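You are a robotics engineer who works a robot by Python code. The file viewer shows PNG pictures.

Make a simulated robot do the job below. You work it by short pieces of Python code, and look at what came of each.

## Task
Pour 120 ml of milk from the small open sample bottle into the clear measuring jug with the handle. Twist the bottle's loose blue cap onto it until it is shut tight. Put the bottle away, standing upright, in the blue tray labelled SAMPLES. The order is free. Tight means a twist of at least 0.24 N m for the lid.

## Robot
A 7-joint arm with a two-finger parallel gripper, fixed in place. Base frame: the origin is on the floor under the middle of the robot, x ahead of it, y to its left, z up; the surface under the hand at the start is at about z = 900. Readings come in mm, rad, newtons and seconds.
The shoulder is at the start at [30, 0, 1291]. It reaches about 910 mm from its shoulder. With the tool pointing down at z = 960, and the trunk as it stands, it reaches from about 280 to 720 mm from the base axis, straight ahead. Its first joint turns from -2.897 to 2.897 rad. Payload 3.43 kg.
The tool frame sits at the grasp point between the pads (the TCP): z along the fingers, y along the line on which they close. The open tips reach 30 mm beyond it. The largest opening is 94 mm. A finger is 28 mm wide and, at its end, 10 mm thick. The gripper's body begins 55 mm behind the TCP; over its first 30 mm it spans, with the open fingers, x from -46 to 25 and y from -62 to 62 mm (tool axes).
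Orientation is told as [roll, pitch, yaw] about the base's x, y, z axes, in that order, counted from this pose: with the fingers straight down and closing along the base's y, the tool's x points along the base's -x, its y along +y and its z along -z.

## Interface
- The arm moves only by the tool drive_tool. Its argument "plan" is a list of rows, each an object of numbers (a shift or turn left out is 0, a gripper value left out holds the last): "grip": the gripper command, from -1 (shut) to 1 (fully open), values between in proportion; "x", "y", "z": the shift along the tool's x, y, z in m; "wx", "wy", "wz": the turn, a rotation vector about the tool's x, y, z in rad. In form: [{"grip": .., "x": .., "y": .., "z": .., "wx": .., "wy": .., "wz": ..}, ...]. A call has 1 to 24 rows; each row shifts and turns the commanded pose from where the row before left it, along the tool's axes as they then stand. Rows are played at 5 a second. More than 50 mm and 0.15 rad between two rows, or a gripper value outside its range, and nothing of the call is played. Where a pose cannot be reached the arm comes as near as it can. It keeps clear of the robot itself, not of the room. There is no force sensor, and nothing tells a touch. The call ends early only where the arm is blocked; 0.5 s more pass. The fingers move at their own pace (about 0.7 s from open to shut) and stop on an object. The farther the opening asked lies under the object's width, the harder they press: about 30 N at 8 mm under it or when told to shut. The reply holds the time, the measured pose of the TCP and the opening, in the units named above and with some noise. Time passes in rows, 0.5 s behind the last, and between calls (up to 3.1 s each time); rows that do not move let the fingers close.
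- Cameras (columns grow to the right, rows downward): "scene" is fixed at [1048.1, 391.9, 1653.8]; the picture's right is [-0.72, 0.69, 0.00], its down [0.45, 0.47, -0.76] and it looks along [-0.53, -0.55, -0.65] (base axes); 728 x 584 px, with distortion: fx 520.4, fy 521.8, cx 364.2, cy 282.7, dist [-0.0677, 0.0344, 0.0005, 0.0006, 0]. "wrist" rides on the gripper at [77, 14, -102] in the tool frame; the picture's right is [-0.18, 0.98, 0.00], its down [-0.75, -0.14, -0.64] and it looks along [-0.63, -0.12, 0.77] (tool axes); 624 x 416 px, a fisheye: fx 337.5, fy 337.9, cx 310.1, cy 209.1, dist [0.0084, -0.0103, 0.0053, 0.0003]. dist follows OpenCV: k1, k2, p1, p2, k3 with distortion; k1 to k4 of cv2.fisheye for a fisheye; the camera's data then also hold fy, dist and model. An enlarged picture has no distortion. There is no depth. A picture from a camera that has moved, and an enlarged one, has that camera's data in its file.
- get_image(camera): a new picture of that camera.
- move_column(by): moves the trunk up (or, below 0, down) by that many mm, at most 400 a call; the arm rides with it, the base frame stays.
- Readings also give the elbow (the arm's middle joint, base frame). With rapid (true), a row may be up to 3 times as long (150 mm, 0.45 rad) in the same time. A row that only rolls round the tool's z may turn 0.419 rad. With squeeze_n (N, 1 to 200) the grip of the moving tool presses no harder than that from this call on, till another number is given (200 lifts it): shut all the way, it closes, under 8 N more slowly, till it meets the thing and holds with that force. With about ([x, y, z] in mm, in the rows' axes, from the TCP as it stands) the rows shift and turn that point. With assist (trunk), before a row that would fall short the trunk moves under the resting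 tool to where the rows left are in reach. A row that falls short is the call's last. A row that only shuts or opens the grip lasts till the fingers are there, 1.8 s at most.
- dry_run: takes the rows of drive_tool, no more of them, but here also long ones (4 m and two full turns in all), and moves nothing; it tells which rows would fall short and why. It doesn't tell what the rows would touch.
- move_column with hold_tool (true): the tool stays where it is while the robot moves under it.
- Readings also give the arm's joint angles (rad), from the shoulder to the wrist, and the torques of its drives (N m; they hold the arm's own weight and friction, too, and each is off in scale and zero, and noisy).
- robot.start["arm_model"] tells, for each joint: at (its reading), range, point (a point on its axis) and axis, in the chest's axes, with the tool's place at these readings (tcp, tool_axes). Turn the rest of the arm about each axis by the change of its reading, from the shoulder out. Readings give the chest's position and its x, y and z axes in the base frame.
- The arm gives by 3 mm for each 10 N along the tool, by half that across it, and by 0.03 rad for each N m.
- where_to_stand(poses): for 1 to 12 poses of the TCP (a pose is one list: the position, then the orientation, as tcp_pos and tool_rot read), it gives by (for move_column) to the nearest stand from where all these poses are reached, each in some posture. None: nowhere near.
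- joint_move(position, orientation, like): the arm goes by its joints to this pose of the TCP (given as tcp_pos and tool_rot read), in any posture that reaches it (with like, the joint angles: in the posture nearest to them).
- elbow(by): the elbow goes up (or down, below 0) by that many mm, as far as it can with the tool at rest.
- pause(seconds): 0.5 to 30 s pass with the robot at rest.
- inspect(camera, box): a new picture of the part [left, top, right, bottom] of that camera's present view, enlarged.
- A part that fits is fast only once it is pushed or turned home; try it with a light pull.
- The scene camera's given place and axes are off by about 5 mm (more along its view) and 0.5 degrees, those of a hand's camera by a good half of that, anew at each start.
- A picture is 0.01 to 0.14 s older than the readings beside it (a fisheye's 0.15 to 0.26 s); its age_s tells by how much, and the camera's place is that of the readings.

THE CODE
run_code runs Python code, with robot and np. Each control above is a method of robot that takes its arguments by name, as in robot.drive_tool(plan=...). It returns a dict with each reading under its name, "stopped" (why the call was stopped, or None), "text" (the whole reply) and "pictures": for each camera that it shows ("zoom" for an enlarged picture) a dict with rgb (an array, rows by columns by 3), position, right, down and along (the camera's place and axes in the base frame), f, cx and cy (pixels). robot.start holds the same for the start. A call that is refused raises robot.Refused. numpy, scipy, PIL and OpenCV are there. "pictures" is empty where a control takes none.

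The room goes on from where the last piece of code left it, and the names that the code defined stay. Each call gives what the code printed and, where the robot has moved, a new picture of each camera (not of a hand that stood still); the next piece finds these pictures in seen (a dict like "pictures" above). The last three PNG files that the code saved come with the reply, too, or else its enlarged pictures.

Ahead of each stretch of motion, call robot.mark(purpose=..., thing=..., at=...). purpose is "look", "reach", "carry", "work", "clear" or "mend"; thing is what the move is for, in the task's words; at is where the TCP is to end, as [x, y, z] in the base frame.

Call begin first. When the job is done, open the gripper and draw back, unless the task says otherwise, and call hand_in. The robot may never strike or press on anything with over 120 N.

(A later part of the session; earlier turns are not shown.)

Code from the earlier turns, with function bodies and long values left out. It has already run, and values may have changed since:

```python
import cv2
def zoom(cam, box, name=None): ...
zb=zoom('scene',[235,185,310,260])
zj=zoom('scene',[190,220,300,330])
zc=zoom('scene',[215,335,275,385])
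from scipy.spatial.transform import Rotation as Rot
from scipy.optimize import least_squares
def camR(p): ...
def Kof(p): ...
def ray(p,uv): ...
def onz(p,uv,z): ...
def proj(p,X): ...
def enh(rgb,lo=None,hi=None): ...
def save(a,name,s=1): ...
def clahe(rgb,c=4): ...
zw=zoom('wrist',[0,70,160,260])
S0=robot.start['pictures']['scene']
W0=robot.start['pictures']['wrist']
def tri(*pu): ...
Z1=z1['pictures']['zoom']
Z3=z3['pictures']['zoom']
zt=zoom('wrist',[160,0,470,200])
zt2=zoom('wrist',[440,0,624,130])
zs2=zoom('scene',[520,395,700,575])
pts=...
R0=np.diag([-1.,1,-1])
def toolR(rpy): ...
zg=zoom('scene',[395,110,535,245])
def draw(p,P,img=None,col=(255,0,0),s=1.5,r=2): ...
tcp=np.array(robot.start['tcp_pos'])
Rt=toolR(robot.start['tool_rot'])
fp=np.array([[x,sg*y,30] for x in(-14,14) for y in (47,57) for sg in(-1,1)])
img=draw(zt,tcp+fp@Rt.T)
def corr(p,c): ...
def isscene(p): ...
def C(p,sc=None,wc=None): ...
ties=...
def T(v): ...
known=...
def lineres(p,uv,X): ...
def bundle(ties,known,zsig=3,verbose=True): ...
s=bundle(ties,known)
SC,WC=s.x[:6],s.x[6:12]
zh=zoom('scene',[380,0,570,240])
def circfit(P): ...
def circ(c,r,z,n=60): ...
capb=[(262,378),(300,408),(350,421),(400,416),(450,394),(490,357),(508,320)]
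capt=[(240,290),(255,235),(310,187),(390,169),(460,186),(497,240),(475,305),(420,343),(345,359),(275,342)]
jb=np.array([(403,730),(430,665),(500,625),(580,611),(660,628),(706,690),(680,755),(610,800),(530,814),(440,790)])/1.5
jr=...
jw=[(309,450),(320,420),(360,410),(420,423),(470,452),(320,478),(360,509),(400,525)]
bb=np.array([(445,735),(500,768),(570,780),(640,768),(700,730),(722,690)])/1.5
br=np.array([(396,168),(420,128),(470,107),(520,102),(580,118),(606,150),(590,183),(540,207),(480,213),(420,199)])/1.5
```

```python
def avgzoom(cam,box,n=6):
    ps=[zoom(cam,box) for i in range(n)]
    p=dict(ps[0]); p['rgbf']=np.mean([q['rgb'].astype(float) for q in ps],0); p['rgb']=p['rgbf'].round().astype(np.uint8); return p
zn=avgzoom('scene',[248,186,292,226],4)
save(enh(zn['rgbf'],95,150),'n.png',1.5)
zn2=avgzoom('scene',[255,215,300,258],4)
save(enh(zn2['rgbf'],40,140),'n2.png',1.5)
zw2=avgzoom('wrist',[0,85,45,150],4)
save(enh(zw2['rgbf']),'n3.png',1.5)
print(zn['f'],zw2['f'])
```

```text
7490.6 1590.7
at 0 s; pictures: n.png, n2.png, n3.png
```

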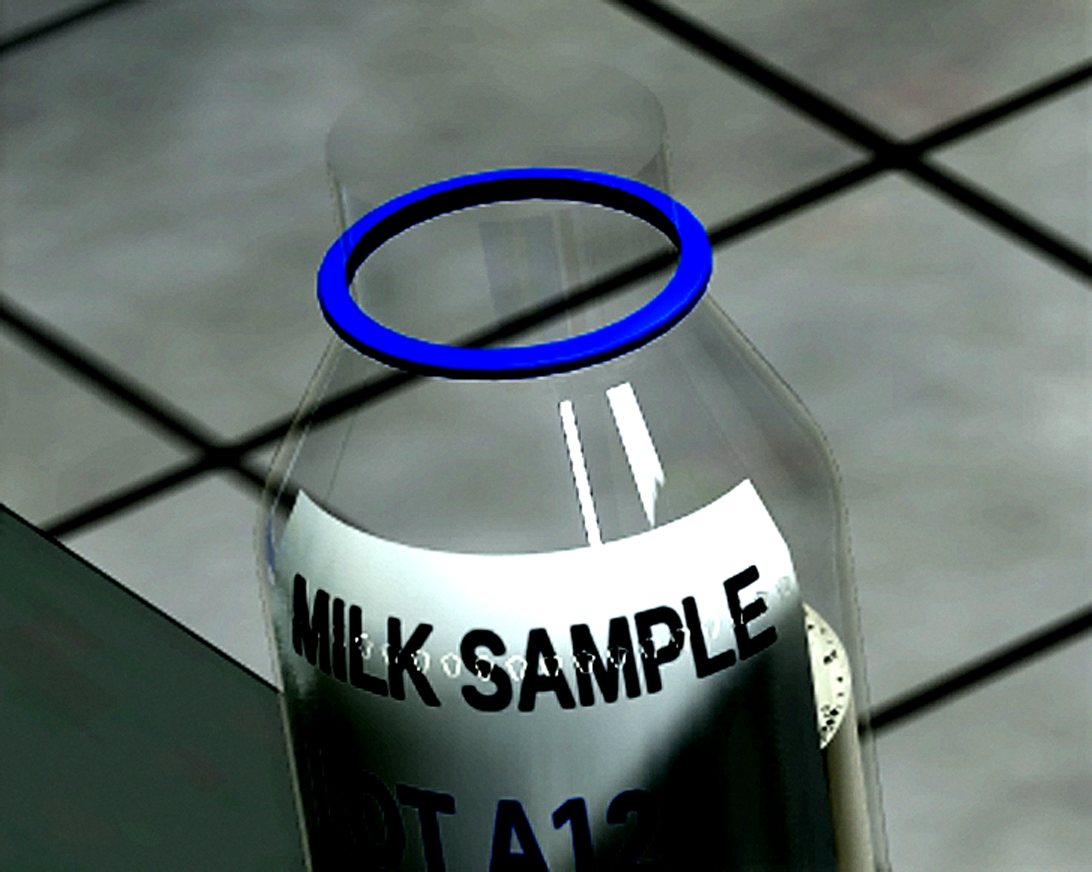

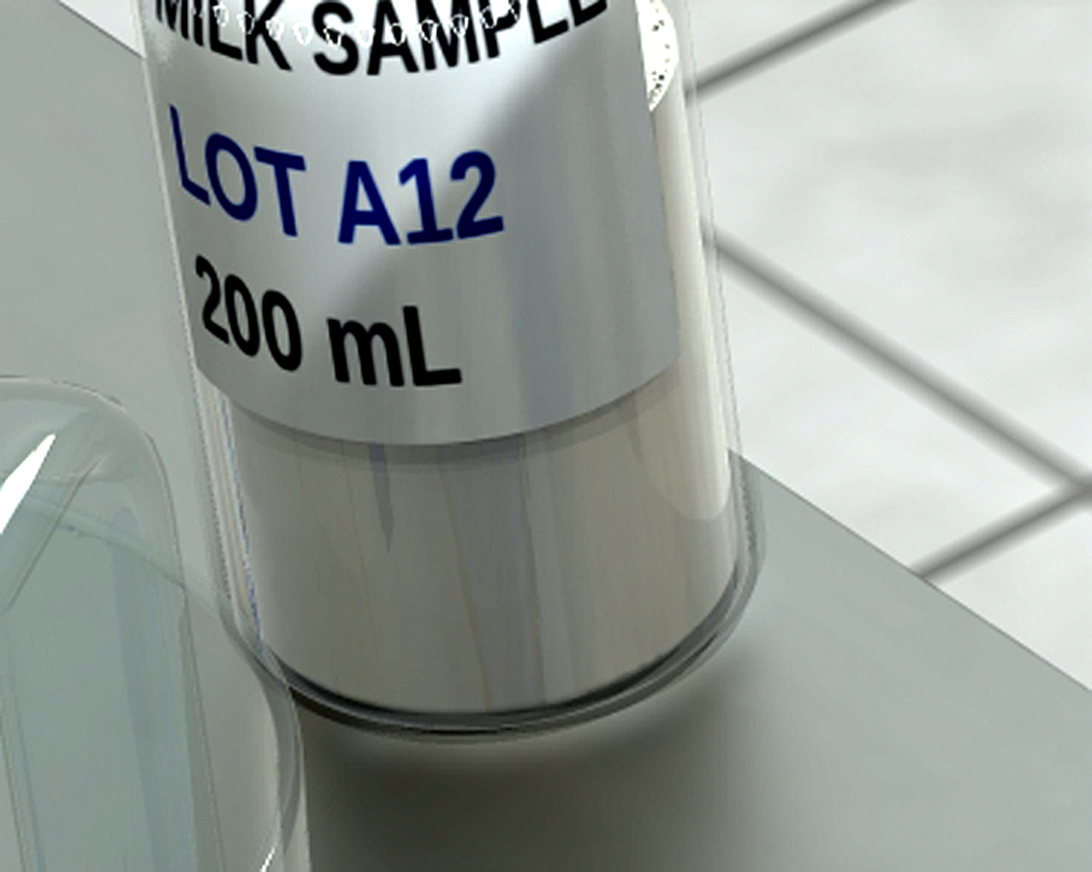

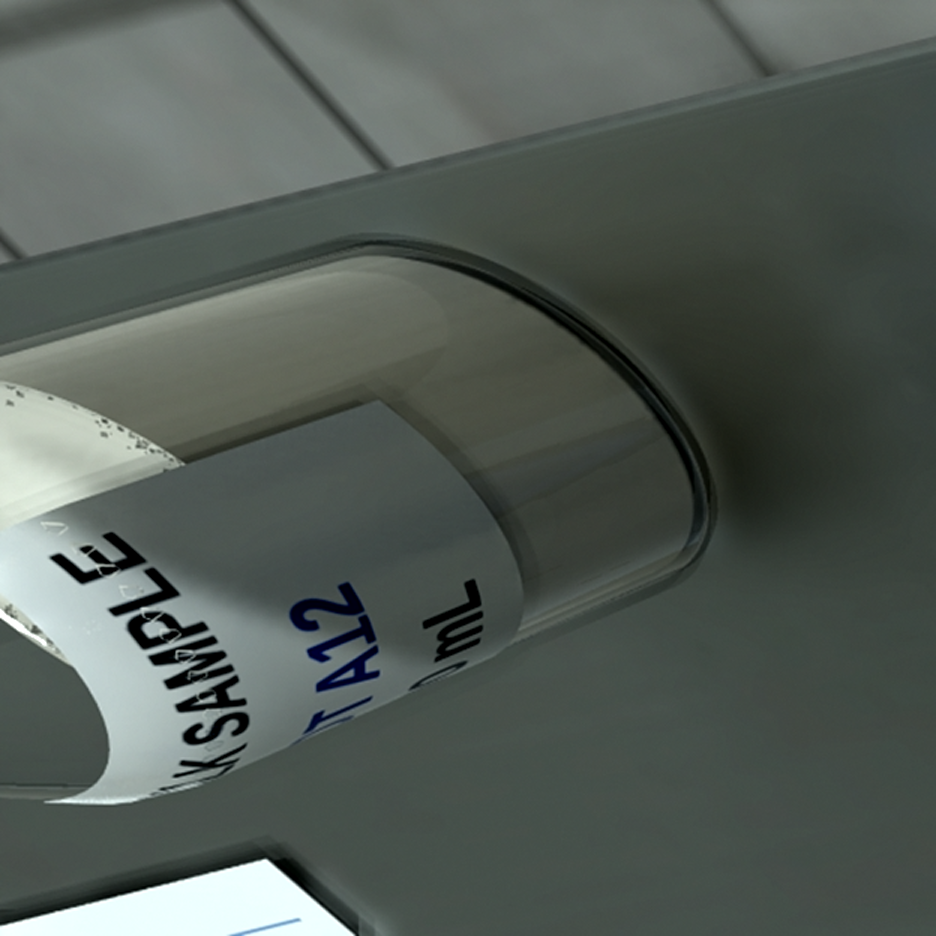

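```python
def axdist(p,uv,c):
    # closest approach of rays to the vertical axis at c: (signed distance, z)
    d=ray(p,uv); o=p['position']; v=np.array(c)-o[:2]; dn=np.linalg.norm(d[:,:2],axis=1)
    t=(d[:,:2]@v)/dn**2; s=(d[:,0]*v[1]-d[:,1]*v[0])/dn
    return s,o[2]+t*d[:,2]
def U(l): return (np.array(l,float)+.5)/1.5-.5
sil=[(zn,U([(256,530),(280,690),(303,860)])),(zn,U([(848,540),(868,700),(888,860)])),(zn2,U([(143,60),(190,380),(690,100),(722,330),(740,480)])),(zw2,U([(10,336),(150,295),(320,245),(560,640),(650,600)]))]
milk=[(zn,U([(853,700),(872,860)])),(zn2,U([(684,100),(716,330),(731,480)])),(zw2,U([(10,351),(150,310),(320,262),(560,627),(660,582)]))]
def f(x):
    r=[]
    for p,u in sil: r+=list(abs(axdist(C(p),u,x[:2])[0])-x[2])
    for p,u in milk: r+=list(abs(axdist(C(p),u,x[:2])[0])-x[3])
    return r
s=least_squares(f,[479,-519,30,28]); print(s.x,np.round(s.fun,1)); cb=s.x[:2]
def circz(p,u,c):
    s=least_squares(lambda x:np.linalg.norm(onz(C(p),u,x[0])[:,:2]-c,axis=1)-x[1],[950,25]); return s.x.round(2),np.round(s.fun,1)
def zforr(p,u,c,r,z0):
    return [round(least_squares(lambda x:np.linalg.norm(onz(C(p),ui,x[0])[:,:2]-c,axis=1)-r,[z0]).x[0],1) for ui in u]
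print('milk bottom', zforr(zn2,U([(300,680),(400,712),(500,714),(600,690),(700,628)]),cb,s.x[3],905), zforr(zw2,U([(480,282),(560,330),(640,400),(690,480)]),cb,s.x[3],905))
print('milk top', zforr(zn,U([(822,748),(840,722)]),cb,s.x[3],990), zforr(zn,U([(806,603),(835,632)]),cb,s.x[3],975), zforr(zw2,U([(10,381),(100,412),(183,463)]),cb,s.x[3],990), zforr(zw2,U([(5,621),(65,661)]),cb,s.x[3],970))
print('profile R',np.round(axdist(C(zn),U([(848,540),(838,460),(815,415),(770,362),(715,300),(672,190),(664,120)]),cb),1))
print('profile L',np.round(axdist(C(zn),U([(256,530),(270,475),(300,405),(335,340),(338,215),(329,160)]),cb),1))
ringo=U([(318,290),(345,232),(420,188),(530,168),(640,185),(712,255),(680,315),(600,358),(490,378),(380,362)])
s2=least_squares(lambda x:np.linalg.norm(onz(C(zn),ringo,x[0])[:,:2]-cb,axis=1)-x[1],[1030,21]);print(s2.x,s2.fun.round(1))
topo=U([(329,150),(350,112),(400,82),(600,62),(645,85),(663,115)])
s2=least_squares(lambda x:np.linalg.norm(onz(C(zn),topo,x[0])[:,:2]-cb,axis=1)-x[1],[1050,18]);print(s2.x,s2.fun.round(1))
```

```text
[ 478.49884762 -522.5563453    32.00963936   30.83970907] [-1.1 -0.9 -0.5 -0.3 -0.1 -0.  -0.9 -0.5 -1.  -0.4 -0.4  0.8  1.1  1.5
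  1.4  1.3 -0.6 -0.6 -0.5  0.  -0.3  0.1  0.3  0.3  0.7  0.5]
milk bottom [np.float64(905.5), np.float64(905.1), np.float64(904.8), np.float64(905.0), np.float64(905.4)] [np.float64(905.6), np.float64(905.9), np.float64(905.4), np.float64(905.4)]
milk top [np.float64(977.8), np.float64(978.1)] [np.float64(976.4), np.float64(976.0)] [np.float64(976.3), np.float64(976.2), np.float64(976.9)] [np.float64(975.6), np.float64(975.3)]
profile R [[  31.7   31.7   29.8   25.7   20.7   17.6   17.7]
 [ 993.8 1004.  1009.8 1016.8 1025.  1038.8 1047.3]]
profile L [[ -31.   -28.6  -24.3  -19.7  -17.4  -17.5]
 [1003.3 1009.8 1017.9 1025.2 1040.1 1046.8]]
[1030.89713108   21.25780371] [-0.6 -0.3  0.3  0.5 -0.1 -0.3 -0.3 -0.1  0.4  0.5]
[1046.94461697   17.70343554] [-0.3 -0.4 -0.7  0.8  0.6  0.1]
at 0 s; pictures: none, as the robot has not moved
```

```python
cj=np.array([664,-374.])
print('handle top outer', tri((C(zj),U([(595,112)])),(C(zw),(266,388))))
print('handle low end', tri((C(zj),U([(650,412)])),(C(zw),(370,316))))
print('spout', tri((C(zj),U([(355,462)])),(C(zw),(503,533))))
print('handle root', tri((C(zj),U([(555,190)])),(C(zw),(325,422))))
# tray
for n,a,b in [('c1',(215,50),(66,425)),('c2',(42,237),(295,753)),('c3',(525,500),(835,550)),('c4',(663,245),(760,65))]:
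    print(n,tri((C(Z3),a),(C(zt),U([b]))))
for b in [(148,410),(305,675),(697,125)]: print('floor',onz(C(zt),U([b]),903).round(0))
for b in [(345,630),(378,685),(452,583),(483,643),(752,465),(765,540)]: print('carton',onz(C(zt),U([b]),1010).round(0))
print('edge',onz(C(zt),U([(0,243),(930,18)]),900).round(0), onz(C(zw),[(0,141),(590,2)],900).round(0))
print('cyl',onz(C(S0),(165,298),905).round(0),'top',[onz(C(S0),(133,202),z).round(0) for z in (1100,1130,1160)])
print('box corner',tri((C(S0),(388,488)),(C(W0),(410,178))))
# retained volume vs tilt
def Vret(th,Ri=30.1,rn=16.4,z0=5.3,z1=104.5,z2=129.5,H=147):
    z=np.linspace(z0,H,1500); r=np.interp(z,[z0,z1,z2,H],[Ri,Ri,rn,rn]); t=np.radians(th)
    # x toward the low side; liquid where z cos t - x sin t < H cos t - rn sin t
    d=np.clip((rn-(H-z)*np.cos(t)/np.sin(t))/r,-1,1)
    A=r**2*(np.arccos(d)-d*np.sqrt(1-d*d)); return np.trapezoid(A,z)/1000
for th in (65,70,72,74,76,78,80,82,83,84,85,86,87,88,90): print(th,round(Vret(th),1))
```

```text
handle top outer (array([ 588.7, -431.4, 1027.4]), [2.1, 2.1])
handle low end (array([ 589.7, -428.1,  928.9]), [0.9, 0.9])
spout (array([ 721.5, -334.2, 1045.7]), [3.0, 3.0])
handle root (array([ 617.5, -408. , 1030.4]), [0.1, 0.1])
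c1 (array([ 509.1, -160.4,  970.6]), [3.2, 3.2])
c2 (array([ 711.4, -108.1,  975.8]), [0.7, 0.7])
c3 (array([639.2, 207.3, 972.4]), [1.5, 1.5])
c4 (array([437.2, 159.8, 972.6]), [0.7, 0.7])
floor [[ 522. -142.  903.]]
floor [[ 699. -107.  903.]]
floor [[454. 152. 903.]]
carton [[ 617.  -46. 1010.]]
carton [[ 652.  -38. 1010.]]
carton [[ 602.   12. 1010.]]
carton [[ 638.   21. 1010.]]
carton [[ 572.  153. 1010.]]
carton [[ 608.  160. 1010.]]
edge [[ 437. -183.  900.]
 [ 437.  251.  900.]] [[ 437. -607.  900.]
 [ 438. -172.  900.]]
cyl [[ 774. -523.  905.]] top [array([[ 750., -608., 1100.]]), array([[ 766., -554., 1130.]]), array([[ 782., -499., 1160.]])]
box corner (array([752.7, 140. , 951. ]), [5.5, 5.5])
65 274.0
70 245.6
72 229.9
74 211.4
76 191.5
78 171.0
80 150.3
82 129.6
83 119.4
84 109.3
85 99.3
86 89.5
87 80.0
88 70.7
90 52.9
at 0 s; pictures: none, as the robot has not moved
```

```python
from scipy.spatial.transform import Slerp
AM=robot.start['arm_model']
def fk(q,chest=np.array([-0.3,0.6,1289.])):
    R=np.eye(3);t=np.zeros(3);P=[]
    for i in range(7):
        a=np.array(AM['axis'][i]);a=a/np.linalg.norm(a);p=np.array(AM['point'][i]);P.append(R@p+t+chest)
        Ri=Rot.from_rotvec(a*(q[i]-AM['at'][i])).as_matrix(); t=R@(p-Ri@p)+t; R=R@Ri
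    return R@np.array(AM['tcp'])+t+chest, R@np.array(AM['tool_axes']).T, np.array(P)
def rpy(R): return Rot.from_matrix(R@R0.T).as_euler('xyz')
def Rz(d): return Rot.from_euler('z',d,degrees=True).as_matrix()
def Ry(d): return Rot.from_euler('y',d,degrees=True).as_matrix()
def Rx(d): return Rot.from_euler('x',d,degrees=True).as_matrix()
def hand(az,lean,roll=0): return Rz(az)@Ry(-lean)@R0@Rz(roll)   # lean from straight down, outward along az
CMD=[np.array([507.,25.1,1279.4]),toolR([0,0,0])]
LOG=[]
def rows(poses,grips=None,start=None):
    p,R=start or CMD; out=[]
    for i,(p2,R2) in enumerate(poses):
        d=R.T@(np.array(p2)-p)/1000; w=Rot.from_matrix(R.T@R2).as_rotvec()
        r=dict(x=d[0],y=d[1],z=d[2],wx=w[0],wy=w[1],wz=w[2]); r={k:float(v) for k,v in r.items()}
        if grips is not None and grips[i] is not None: r['grip']=float(grips[i])
        out.append(r); p,R=np.array(p2,float),R2
    return out
def mx(rs): return round(max(np.linalg.norm([r['x'],r['y'],r['z']]) for r in rs)*1000,1), round(max(np.linalg.norm([r['wx'],r['wy'],r['wz']]) for r in rs),3)
def ease(n,a=0.25,b=0.25):
    t=(np.arange(400)+.5)/400; v=np.minimum(1,np.minimum(t/a if a else 1,(1-t)/b if b else 1)); s=np.r_[0,np.cumsum(v)]; s/=s[-1]
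    return np.interp(np.arange(1,n+1)/n,np.linspace(0,1,401),s)
def bez(P,s):
    P=[np.array(p,float) for p in P]
    while len(P)>1: P=[(1-s)*a+s*b for a,b in zip(P,P[1:])]
    return P[0]
def slerp(Ra,Rb,s): return Ra@Rot.from_rotvec(Rot.from_matrix(Ra.T@Rb).as_rotvec()*s).as_matrix()
def path(ctrl,Rb,n,a=.25,b=.25):
    return [(bez([CMD[0]]+list(ctrl),s),slerp(CMD[1],Rb,s)) for s in ease(n,a,b)]
def show(r):
    global LAST
    LAST=r; LOG.append(r)
    p=np.array(r['tcp_pos']);R=toolR(r['tool_rot'])
    print('t',r['t'],'stopped',r['stopped'],'tcp',p,'err',(p-CMD[0]).round(1),'roterr',Rot.from_matrix(R@CMD[1].T).as_rotvec().round(4),'gap',r['finger_gap'])
    print('  q',r['joint angles'],'tau',r['joint torques'],'elbow',r['elbow'],'chest z',r['chest position'][2])
def go(poses,grips=None,**kw):
    rs=rows(poses,grips); r=robot.drive_tool(plan=rs,**kw)
    CMD[0],CMD[1]=np.array(poses[-1][0],float),poses[-1][1]
    show(r)
    if r['stopped']: print(r['text'])
    return r
cb=np.array([478.7,-521.5])
Rg=hand(-49,65); Pg=np.r_[cb,968]-4*Rg[:,2]; Ppre=Pg-105*Rg[:,2]
print(Pg,Ppre)
ps=path([[470,-200,1230],Ppre-60*Rg[:,2]+[0,0,20],Ppre],Rg,20,.2,.25)
print(mx(rows(ps)))
print(robot.dry_run(plan=rows(ps+[(Pg,Rg)]))['text'])
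Rc=hand(-19,25); 
print(robot.dry_run(plan=rows([(np.array([740,-245,935.]),Rc)]))['text'])
print(robot.dry_run(plan=rows([(np.array([740,-245,935.]),hand(-19,22))]))['text'])
```

```text
[ 476.32163437 -518.76400332  969.69047305] [ 413.88953667 -446.94409052 1014.06539053]
(np.float64(45.6), np.float64(0.09))
every row is in reach
every row is in reach
every row is in reach
at 0 s; pictures: scene, wrist
```

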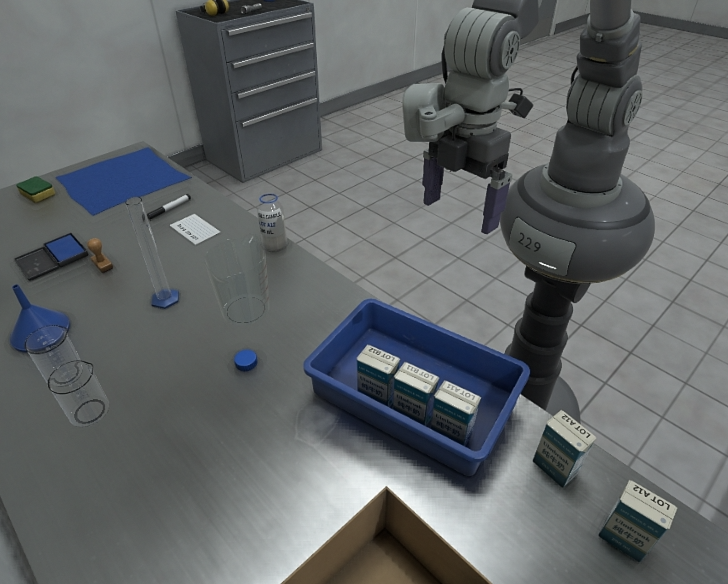

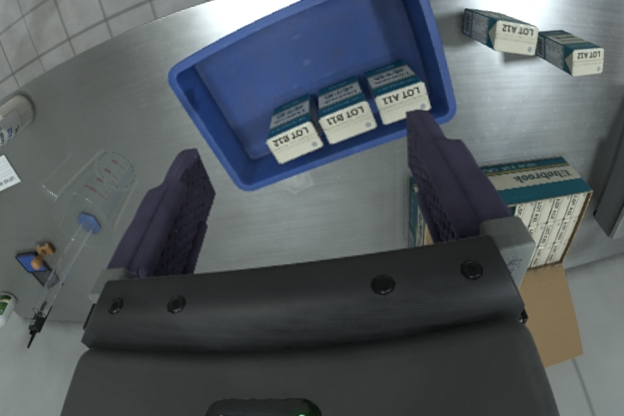

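```python
JB=[208,268,282,328]
jug0=avgzoom('scene',JB,4)
robot.mark(purpose='reach',thing='sample bottle',at=Pg.round(0).tolist())
r=go(ps,[1]*len(ps))
```

```text
t 4.4 stopped None tcp [ 415.5 -448.1 1013.5] err [ 1.6 -1.2 -0.6] roterr [0.0005 0.0016 0.0004] gap 93.9
  q [0.848, 1.07, -0.017, 1.984, -0.007, -1.045, 0.016] tau [0.71, -21.39, -0.56, -5.08, 0.03, -1.54, 0.0] elbow [254.4, -252.8, 1435.5] chest z 1289.0
at 4 s; pictures: scene, wrist, 031_zoom.png, 032_zoom.png, 033_zoom.png
```

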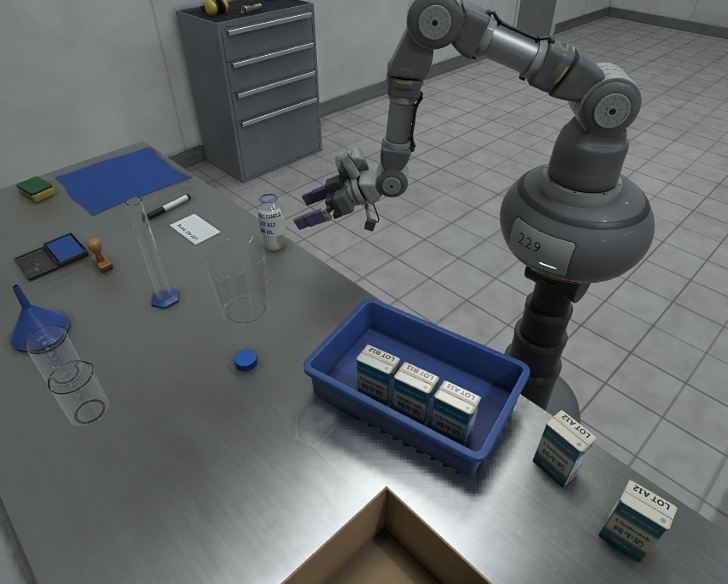

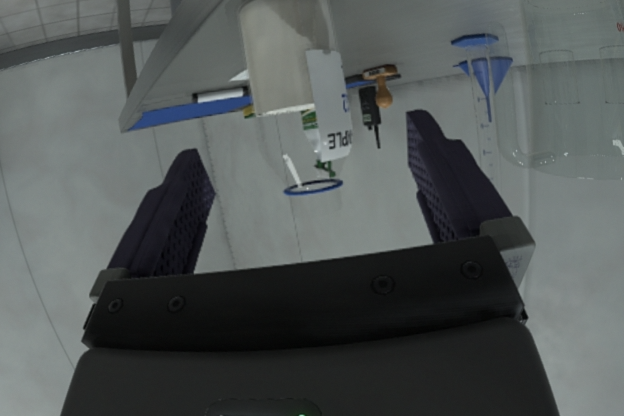

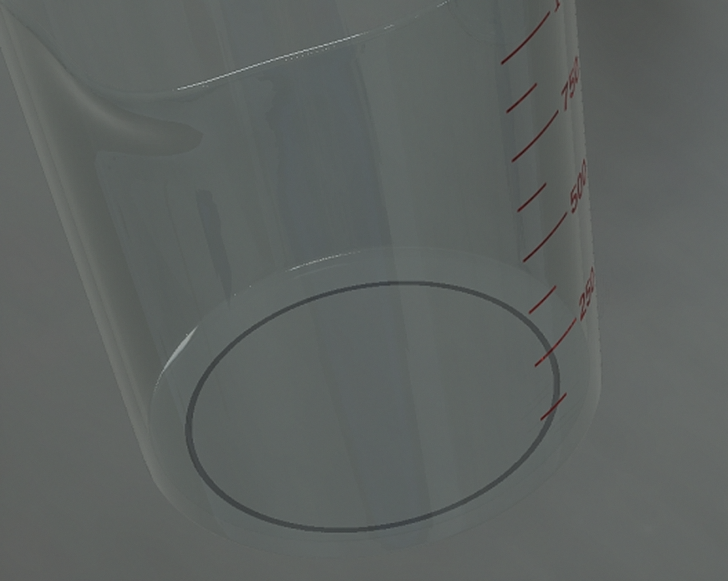

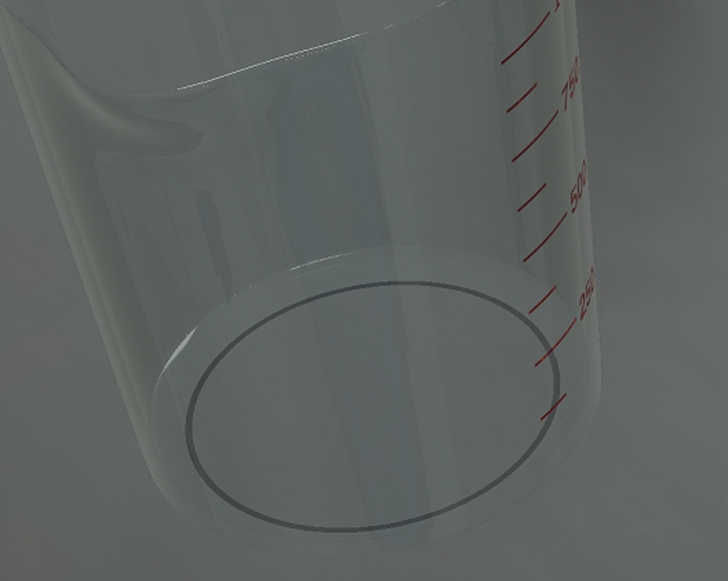

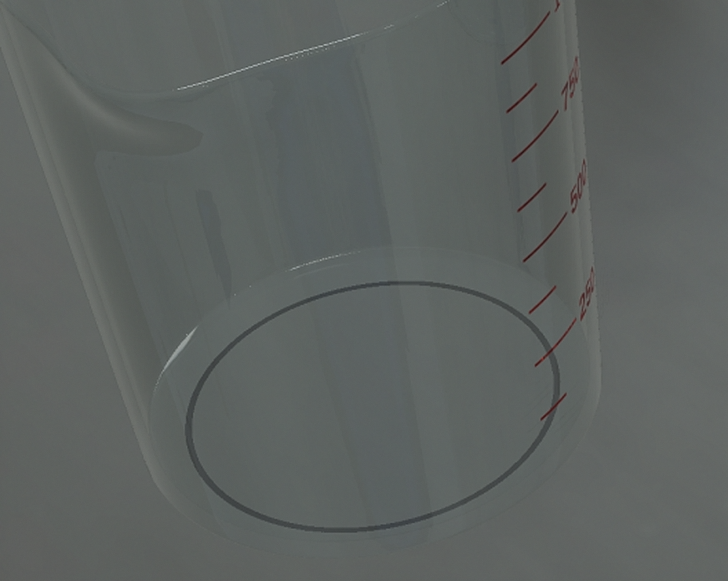

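```python
wb=avgzoom('wrist',[190,0,420,225],3)
sg=avgzoom('scene',[250,135,420,260],2)
wj=avgzoom('wrist',[450,0,624,200],3)
st=robot.get_image(camera='wrist'); print(st['text'])
P1=np.array(st['tcp_pos']);R1=toolR(st['tool_rot'])
img=cv2.resize(enh(wb['rgbf']),None,fx=1.5,fy=1.5,interpolation=cv2.INTER_CUBIC)
save(img,'a.png')
save(enh(sg['rgbf']),'b.png',1.5)
save(enh(wj['rgbf'],70,140),'c.png',1.5)
print(wb['position'],wb['f'])
```

```text
taken
Traceback (most recent call last):
  File "code14", line 6, in <module>
    P1=np.array(st['tcp_pos']);R1=toolR(st['tool_rot'])
                ~~^^^^^^^^^^^
KeyError: 'tcp_pos'
at 4 s; pictures: 041_zoom.png, 042_zoom.png, 043_zoom.png
```

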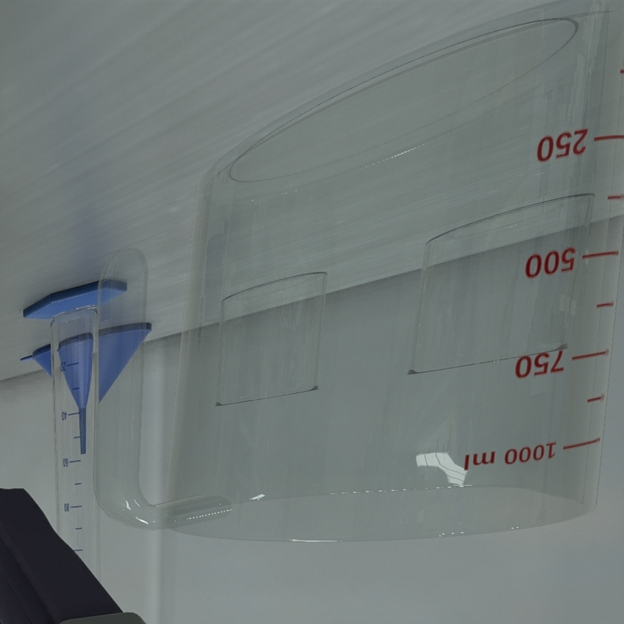

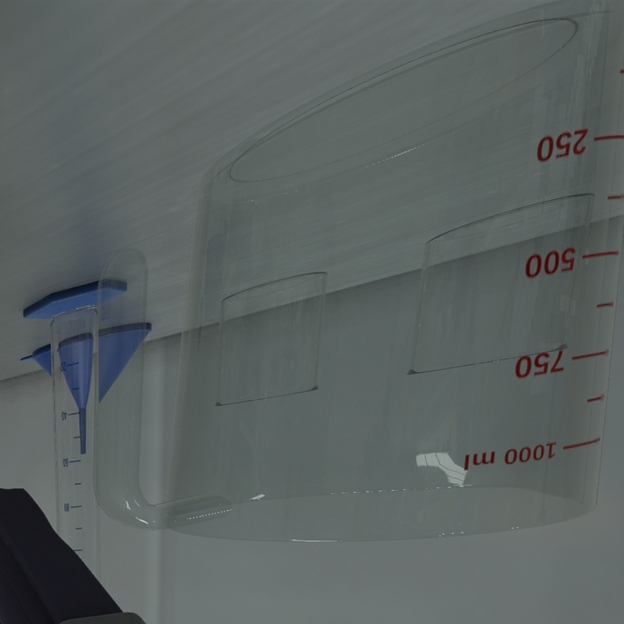

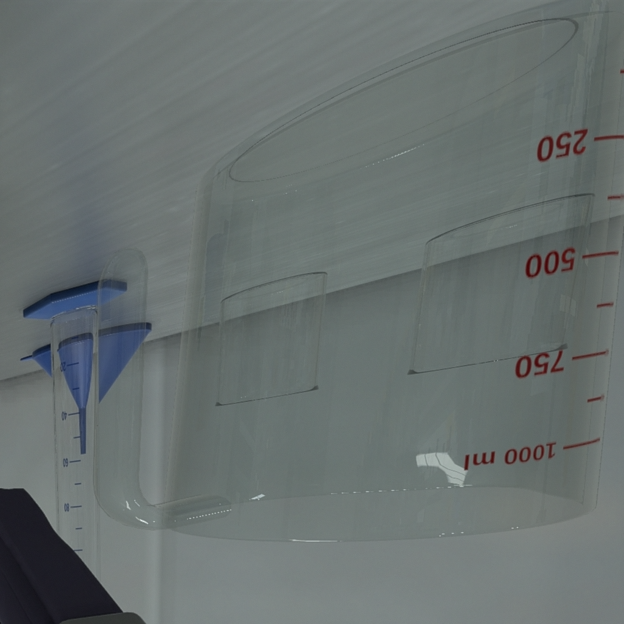

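```python
save(enh(wb['rgbf'],50,170),'a.png',1.5)
save(enh(sg['rgbf']),'b.png',1.5)
print(wb['position'],wb['f'],seen['wrist']['position'], st['pictures']['wrist']['position'])
```

```text
[ 342.8 -343.3  985.8] 760.3 [ 342.8 -343.3  985.8] [ 342.8 -343.3  985.8]
at 4 s; pictures: a.png, b.png
```

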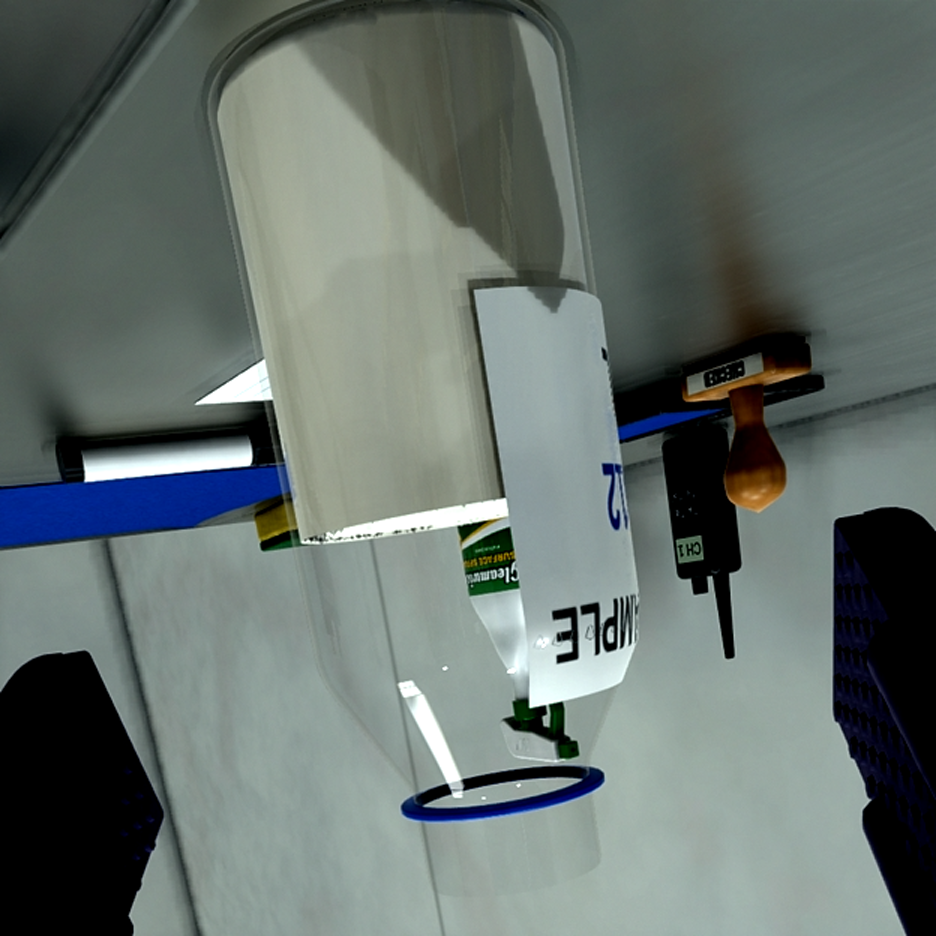

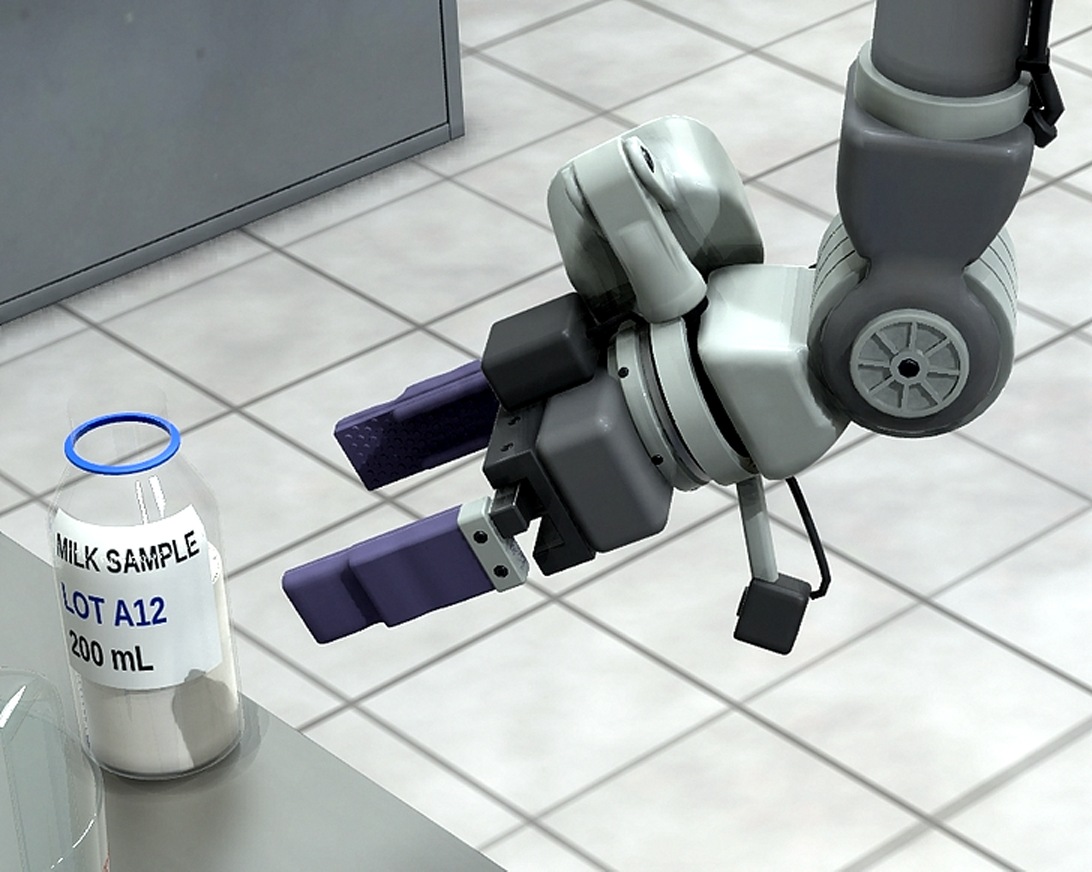

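```python
Rcam_t=camR(W0)@Rt   # camera axes in tool frame (rows)
pcam_t=Rt.T@(W0['position']-tcp)
print(pcam_t, Rcam_t.round(4))
def toolpose(p):
    R=camR(p).T@Rcam_t; return np.array(p['position'])-R@pcam_t, R
P1,R1=toolpose(wb); print(P1,P1-CMD[0],Rot.from_matrix(R1@CMD[1].T).as_rotvec())
u1=lambda a:U([a])[0]
ties2=ties+[([(zn,u1((749,479))),(wb,u1((532,707)))],None),
 ([(zn2,u1((680,360))),(wb,u1((475,290))),(zw2,u1((378,402)))],None),
 ([(zn,u1((515,273))),(wb,u1((503,793)))],None),
 ([(Z1,(116,126)),(wb,u1((195,405)))],900.3),
 ([(jug0,(576,319)),(wj,(595,139))],None),
 ([(zj,u1((700,390))),(wj,(563,448))],None),
 ([(zj,u1((660,433))),(wj,(600,441))],None),
 ([(jug0,(567,212)),(wj,(583,257))],None),
]
known2=known+[(sg,u1((334,432)),P1+R1@[-14,-47,30]),(sg,u1((371,490)),P1+R1@[14,-47,30])]
s=bundle(ties2,known2); SC,WC=s.x[:6],s.x[6:12]
sil2=[(wb,U([(207,115),(251,370),(312,635),(576,70),(594,270),(639,640)]))]
milk2=[(wb,U([(218,120),(262,350),(301,540),(567,80),(585,275)]))]
def f(x):
    r=[]
    for p,u in sil[:3]+sil2: r+=list((abs(axdist(C(p),u,x[:2])[0])-x[2]))
    for p,u in milk[:2]+milk2: r+=list((abs(axdist(C(p),u,x[:2])[0])-x[3]))
    return r
s=least_squares(f,[479,-519,30,28]); print(s.x,np.round(s.fun,1)); cb=s.x[:2]; Ri=s.x[3]
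print('bottom',zforr(wb,U([(240,70),(300,30),(400,9),(500,10),(550,40)]),cb,Ri,905))
print('top near',zforr(wb,U([(330,531),(400,515),(500,499)]),cb,Ri,976),'far',zforr(wb,U([(330,543),(400,536),(500,519)]),cb,Ri,976))
print('prof',np.round(axdist(C(wb),U([(312,635),(322,668),(345,708),(410,785),(427,830),(437,885),(598,815),(600,855),(585,760),(615,690)]),cb),1))
print('lip',zforr(wb,U([(480,896),(530,893),(580,877)]),cb,17.6,1047))
```

```text
[  76.7          14.99879247 -101.2150494 ] [[-1.832e-01  9.831e-01  2.000e-04]
 [-7.539e-01 -1.404e-01 -6.418e-01]
 [-6.309e-01 -1.177e-01  7.668e-01]]
[ 412.88393445 -446.88568539 1012.45685492] [-1.00560221  0.05840514 -1.60853561] [ 8.27353546e-04 -5.78676991e-05 -4.09641835e-04]
cost 13.705044000289156 sc [-0.17  0.09 -0.44] [ 1.1 -5.2  5.5] wc [-0.08 -0.08 -0.08] [ 1.9 -0.1 -0.5] dz 0.1
[[ 634.1    9.9 1008.1]
 [ 618.2   79.8 1008.4]
 [ 602.8  149.4 1008.4]
 [ 536.8  299.7 1003.8]
 [ 561.6  432.  1004.2]
 [ 546.2 -667.3  900.4]
 [ 621.8 -664.4  900.6]
 [ 626.5 -792.7  900.4]
 [ 665.1 -375.1  900.6]
 [ 466.8 -502.3 1010.2]
 [ 465.6 -497.4  942.8]
 [ 476.1 -528.  1029.1]
 [ 550.2 -797.6  900.7]
 [ 636.3 -333.1  935. ]
 [ 632.4 -328.8 1019.5]
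 [ 649.5 -321.6 1019.9]
 [ 634.9 -331.6  965.3]]
sd [1.3 1.4 1.2 2.1 1.4 1.1 2.1 1.5 1.2 2.2 1.8 1.8 2.6 2.1 2.6 2.9 1.4 2.6
 1.5 1.3 2.6 1.5 1.5 3.1 1.5 1.3 1.8 1.4 0.6 0.8 0.6 0.6 0.9 0.7 0.7 0.9
 0.6 1.1 2.3 1.3 1.3 1.2 1.  1.5 1.3 1.1 1.5 1.4 1.1 1.3 1.2 1. ]
[ 476.56407505 -527.78249708   31.74804599   30.36382923] [-0.6 -0.3  0.2  0.2  0.2  0.2 -0.3  0.4 -0.7 -0.3 -0.4 -0.2  1.3  0.1
  1.3 -0.1 -1.  -0.1 -0.2 -0.   0.4 -0.1 -0.5  0.  -0.1  1.  -0.5]
bottom [np.float64(902.9), np.float64(902.2), np.float64(902.7), np.float64(902.4), np.float64(903.2)]
top near [np.float64(974.3), np.float64(974.2), np.float64(974.5)] far [np.float64(976.2), np.float64(975.1), np.float64(975.2)]
prof [[  31.9   31.3   28.4   18.7   17.    17.1  -17.9  -17.1  -16.9  -24.8]
 [ 991.6  998.1 1006.5 1024.  1033.8 1045.5 1036.6 1045.  1025.1 1012.1]]
lip [np.float64(1045.4), np.float64(1045.9), np.float64(1045.6)]
at 4 s; pictures: none, as the robot has not moved
```

```python
pcam_t=np.array([77,14.,-102])
print(toolpose(wb)[0]-CMD[0])
def rect(p,c,zr=(895,1055),w=40,res=0.2,key='rgbf',ax=np.array([0,0,1.])):
    # resample onto the vertical plane through the axis, facing the camera
    q=C(p); v=np.r_[c,0]-np.r_[q['position'][:2],0]; v/=np.linalg.norm(v); e=np.cross(v,[0,0,1.])
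    ss=np.arange(-w,w+1e-6,res); zz=np.arange(zr[1],zr[0]-1e-6,-res); S,Z=np.meshgrid(ss,zz)
    X=np.r_[c,0]+S[...,None]*e+Z[...,None]*np.array([0,0,1.]); uv=proj(q,X.reshape(-1,3)).reshape(S.shape+(2,)).astype(np.float32)
    return cv2.remap(p.get(key,p['rgb']).astype(np.float32),uv[...,0],uv[...,1],cv2.INTER_CUBIC),ss,zz,np.linalg.norm(c-q['position'][:2])
im,ss,zz,D=rect(wb,cb)
im2,_,_,D2=rect(zb,cb)
save(np.hstack([enh(im,50,170),enh(im2,50,170)]),'a.png',1.3)
def edges(im,ss,zz,z,lo,hi,D):
    row=im[(zz>z-2)&(zz<z+2)].mean((0,2)); g=np.gradient(cv2.GaussianBlur(row[None],(0,0),.8)[0]); m=(ss>lo)&(ss<hi)
    idx=[i for i in np.where(m)[0] if abs(g[i])>=abs(g[i-1]) and abs(g[i])>abs(g[i+1]) and abs(g[i])>0.6]
    return [(round(float(ss[i]*D/np.hypot(D,ss[i])),1),round(float(g[i]),1)) for i in idx]
for z in (915,925,935,960,970,985,995): print(z,edges(im,ss,zz,z,-35,-27,D),edges(im,ss,zz,z,27,35,D))
for z in (915,925,935,960,970,985,995): print(z,edges(im2,ss,zz,z,-35,-27,D2),edges(im2,ss,zz,z,27,35,D2))
```

```text
[ 0.29811232  0.0805956  -1.66828373]
915 [(-31.5, 4.5), (-30.7, -2.5), (-29.9, 7.1), (-29.4, -1.0)] [(27.2, 1.2), (28.0, 0.7), (28.6, -1.0), (30.1, -10.5), (30.9, 2.6), (31.7, -4.5)]
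925 [(-31.5, 4.1), (-30.7, -2.3), (-29.9, 7.1), (-29.4, -1.1), (-27.0, -6.7)] [(27.2, 1.1), (28.4, 0.6), (29.0, -1.1), (29.5, 1.4), (30.1, -10.9), (31.1, 2.6), (31.7, -4.8)]
935 [(-31.5, 3.7), (-30.9, -2.3), (-29.9, 6.1), (-29.4, -1.0)] [(27.4, 1.3), (28.6, 1.8), (29.5, 1.0), (30.3, -12.2), (31.1, 2.5), (31.9, -3.7)]
960 [(-31.9, 26.1), (-30.9, -0.8), (-30.1, 0.8)] [(27.0, -1.0), (27.8, 1.2), (29.0, 2.2), (29.5, -2.5), (30.5, -15.6), (31.5, 4.2), (32.1, -10.3), (33.8, 0.7)]
970 [(-31.9, 9.8), (-31.3, -5.5), (-30.7, 3.8), (-30.1, -7.9), (-29.5, 1.0), (-29.0, -1.1), (-28.2, 12.6)] [(27.6, 1.3), (28.2, -0.9), (29.0, 2.5), (29.7, 1.7), (30.5, -17.4), (31.5, 2.6), (32.1, -6.5), (34.2, 1.3)]
985 [(-32.7, -0.7), (-31.9, 12.5), (-31.1, -1.7)] [(28.4, -0.7), (29.0, 1.7), (30.7, -0.7), (31.5, 1.7), (32.5, 0.7)]
995 [(-31.7, 6.5), (-31.1, -6.4), (-30.5, -4.4), (-30.1, 4.6), (-29.7, -11.2), (-29.2, 14.7), (-28.6, -14.1), (-28.2, 14.2), (-27.6, -16.7)] [(26.8, -1.3), (27.4, 1.0), (28.0, -1.0), (28.6, 0.8), (30.9, -0.7), (31.7, 1.6), (32.5, 0.7)]
915 [(-33.8, -0.8), (-32.2, -1.7), (-31.6, 4.8), (-31.0, -2.7), (-30.4, 1.4), (-30.0, -1.6), (-29.4, 3.2), (-29.0, -6.5), (-28.4, 2.8), (-27.8, -1.6)] [(27.4, 1.6), (28.6, 3.2), (29.6, 1.1), (30.2, -6.6), (30.8, 3.4), (31.4, -1.8), (32.0, 4.8)]
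925 [(-32.2, -1.4), (-31.6, 4.7), (-31.0, -2.7), (-30.4, 1.0), (-30.0, -0.7), (-29.6, 2.2), (-29.0, -3.0), (-28.0, -2.6)] [(27.4, 1.1), (27.8, 1.1), (29.0, 3.2), (30.2, -2.5), (30.8, 1.7), (31.4, -2.0), (32.0, 4.1)]
935 [(-32.2, -1.5), (-31.6, 4.0), (-31.0, -3.3), (-29.2, -1.8)] [(27.8, 1.9), (28.8, 1.8), (29.8, 1.5), (30.4, -2.6), (31.0, 1.7), (31.6, -1.8), (32.0, 3.2)]
960 [(-32.4, -0.8), (-31.8, 3.8), (-31.2, -6.2), (-28.6, -3.8)] [(28.2, 2.5), (29.0, 2.3), (30.4, -2.7), (31.0, 1.6), (32.2, 2.4)]
970 [(-31.8, 3.5), (-31.2, -5.7), (-29.4, -20.1), (-28.6, 19.8)] [(27.0, -4.7), (28.2, 1.7), (28.8, -1.8), (30.4, -5.2), (31.2, 1.5), (31.8, -1.6), (33.0, -1.0), (33.4, -1.0), (34.6, -0.9)]
985 [(-34.0, 1.9), (-32.0, -1.8), (-31.2, -4.7), (-30.4, 0.7), (-29.2, -9.1), (-28.6, 6.7), (-28.0, -18.7), (-27.2, 14.7)] [(29.8, 0.6), (30.2, -1.2), (31.4, 1.5), (32.2, 1.0)]
995 [(-31.8, -1.6), (-30.8, 0.6), (-30.2, -3.1), (-28.8, 2.0), (-28.0, -15.6), (-27.2, 16.6)] [(30.4, 0.7), (30.8, -1.0), (31.6, 2.0), (32.2, 0.7)]
at 4 s; pictures: a.png
```

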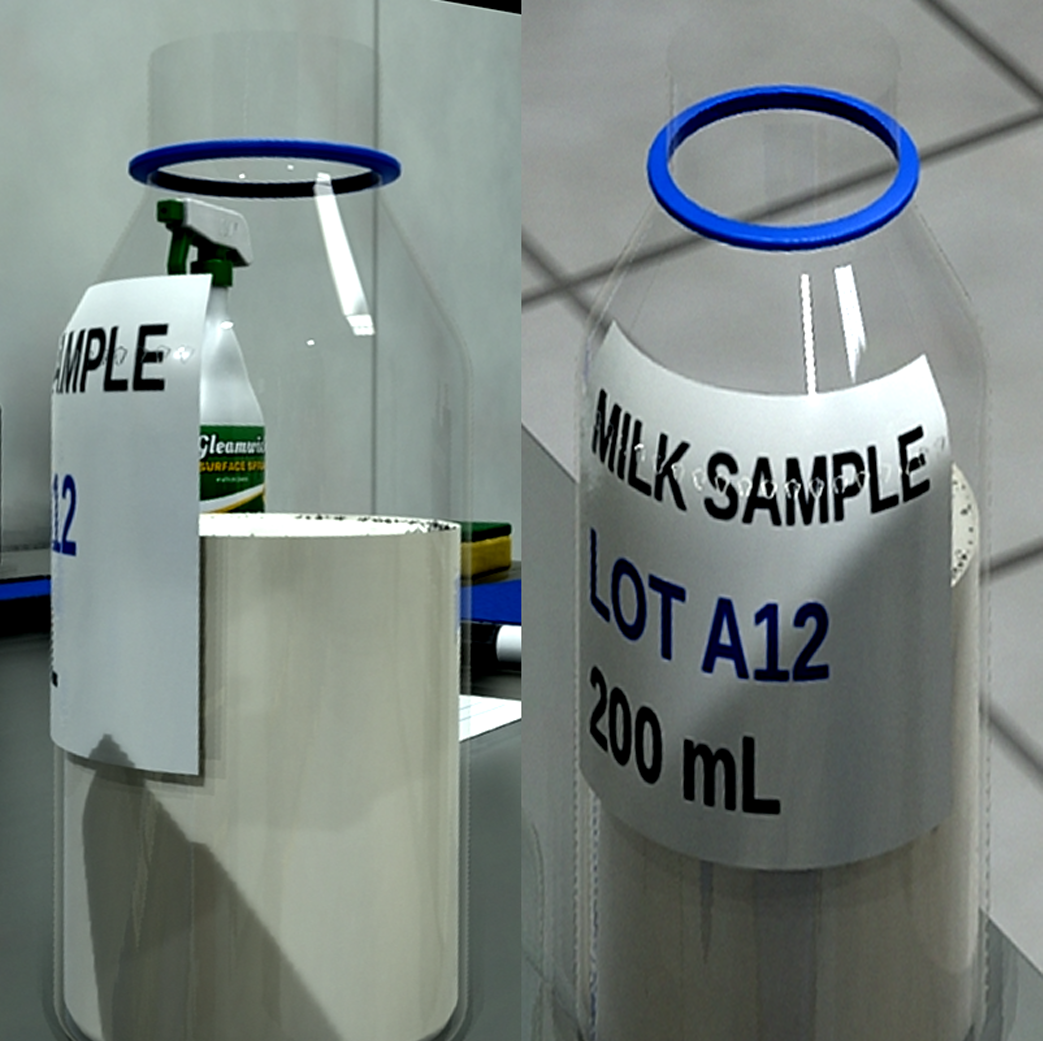

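```python
Pg=np.r_[cb,968]-4*Rg[:,2]
robot.mark(purpose='reach',thing='sample bottle',at=Pg.round(0).tolist())
ps=path([Pg-55*Rg[:,2],Pg],Rg,7,.25,.5)
print(mx(rows(ps)))
ps+= [ps[-1],ps[-1]]
r=go(ps,[None]*8+[-1])
```

```text
(np.float64(24.6), np.float64(0.0))
t 8.3 stopped None tcp [ 474.3 -524.8  969. ] err [ 0.1  0.2 -0.7] roterr [ 0.0012  0.0039 -0.0003] gap 67.1
  q [0.855, 1.267, -0.024, 1.55, -0.021, -0.806, 0.03] tau [0.89, -26.8, -0.79, -7.07, -0.06, -1.97, -0.02] elbow [264.3, -268.7, 1364.5] chest z 1289.0
at 8 s; pictures: scene, wrist
```

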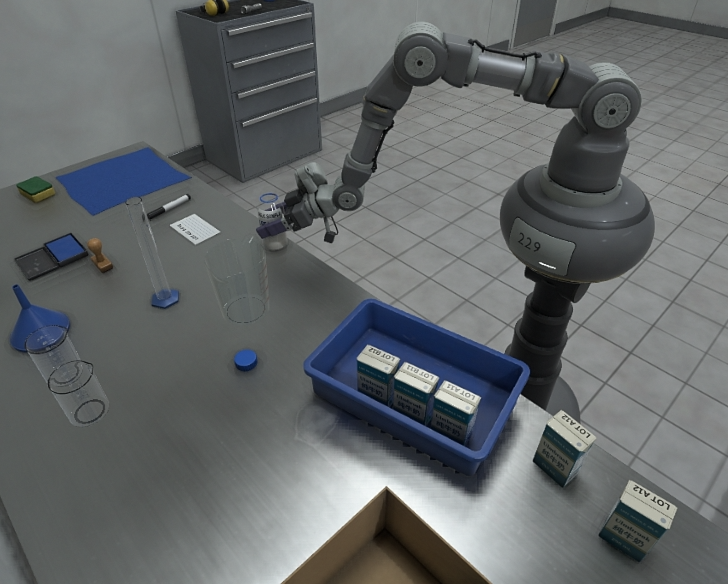

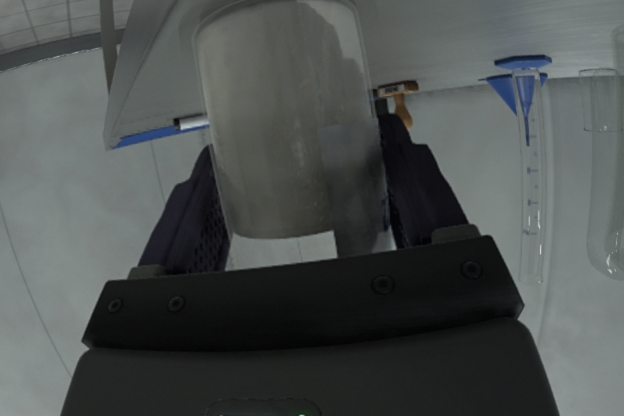

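```python
r=robot.pause(seconds=0.5); show(r)
wg=avgzoom('wrist',[150,0,450,290],2); save(enh(wg['rgbf']),'a.png',1.5)
sg2=avgzoom('scene',[240,150,360,260],2); save(enh(sg2['rgbf']),'b.png',1.5)
```

```text
t 8.8 stopped None tcp [ 474.4 -524.8  969.2] err [ 0.2  0.2 -0.5] roterr [-0.0008  0.0032 -0.0031] gap 67.1
  q [0.855, 1.265, -0.024, 1.55, -0.021, -0.806, 0.03] tau [0.85, -26.56, -0.87, -7.49, -0.04, -1.92, -0.04] elbow [264.3, -268.7, 1364.5] chest z 1289.0
at 9 s; pictures: scene, wrist, a.png, b.png
```

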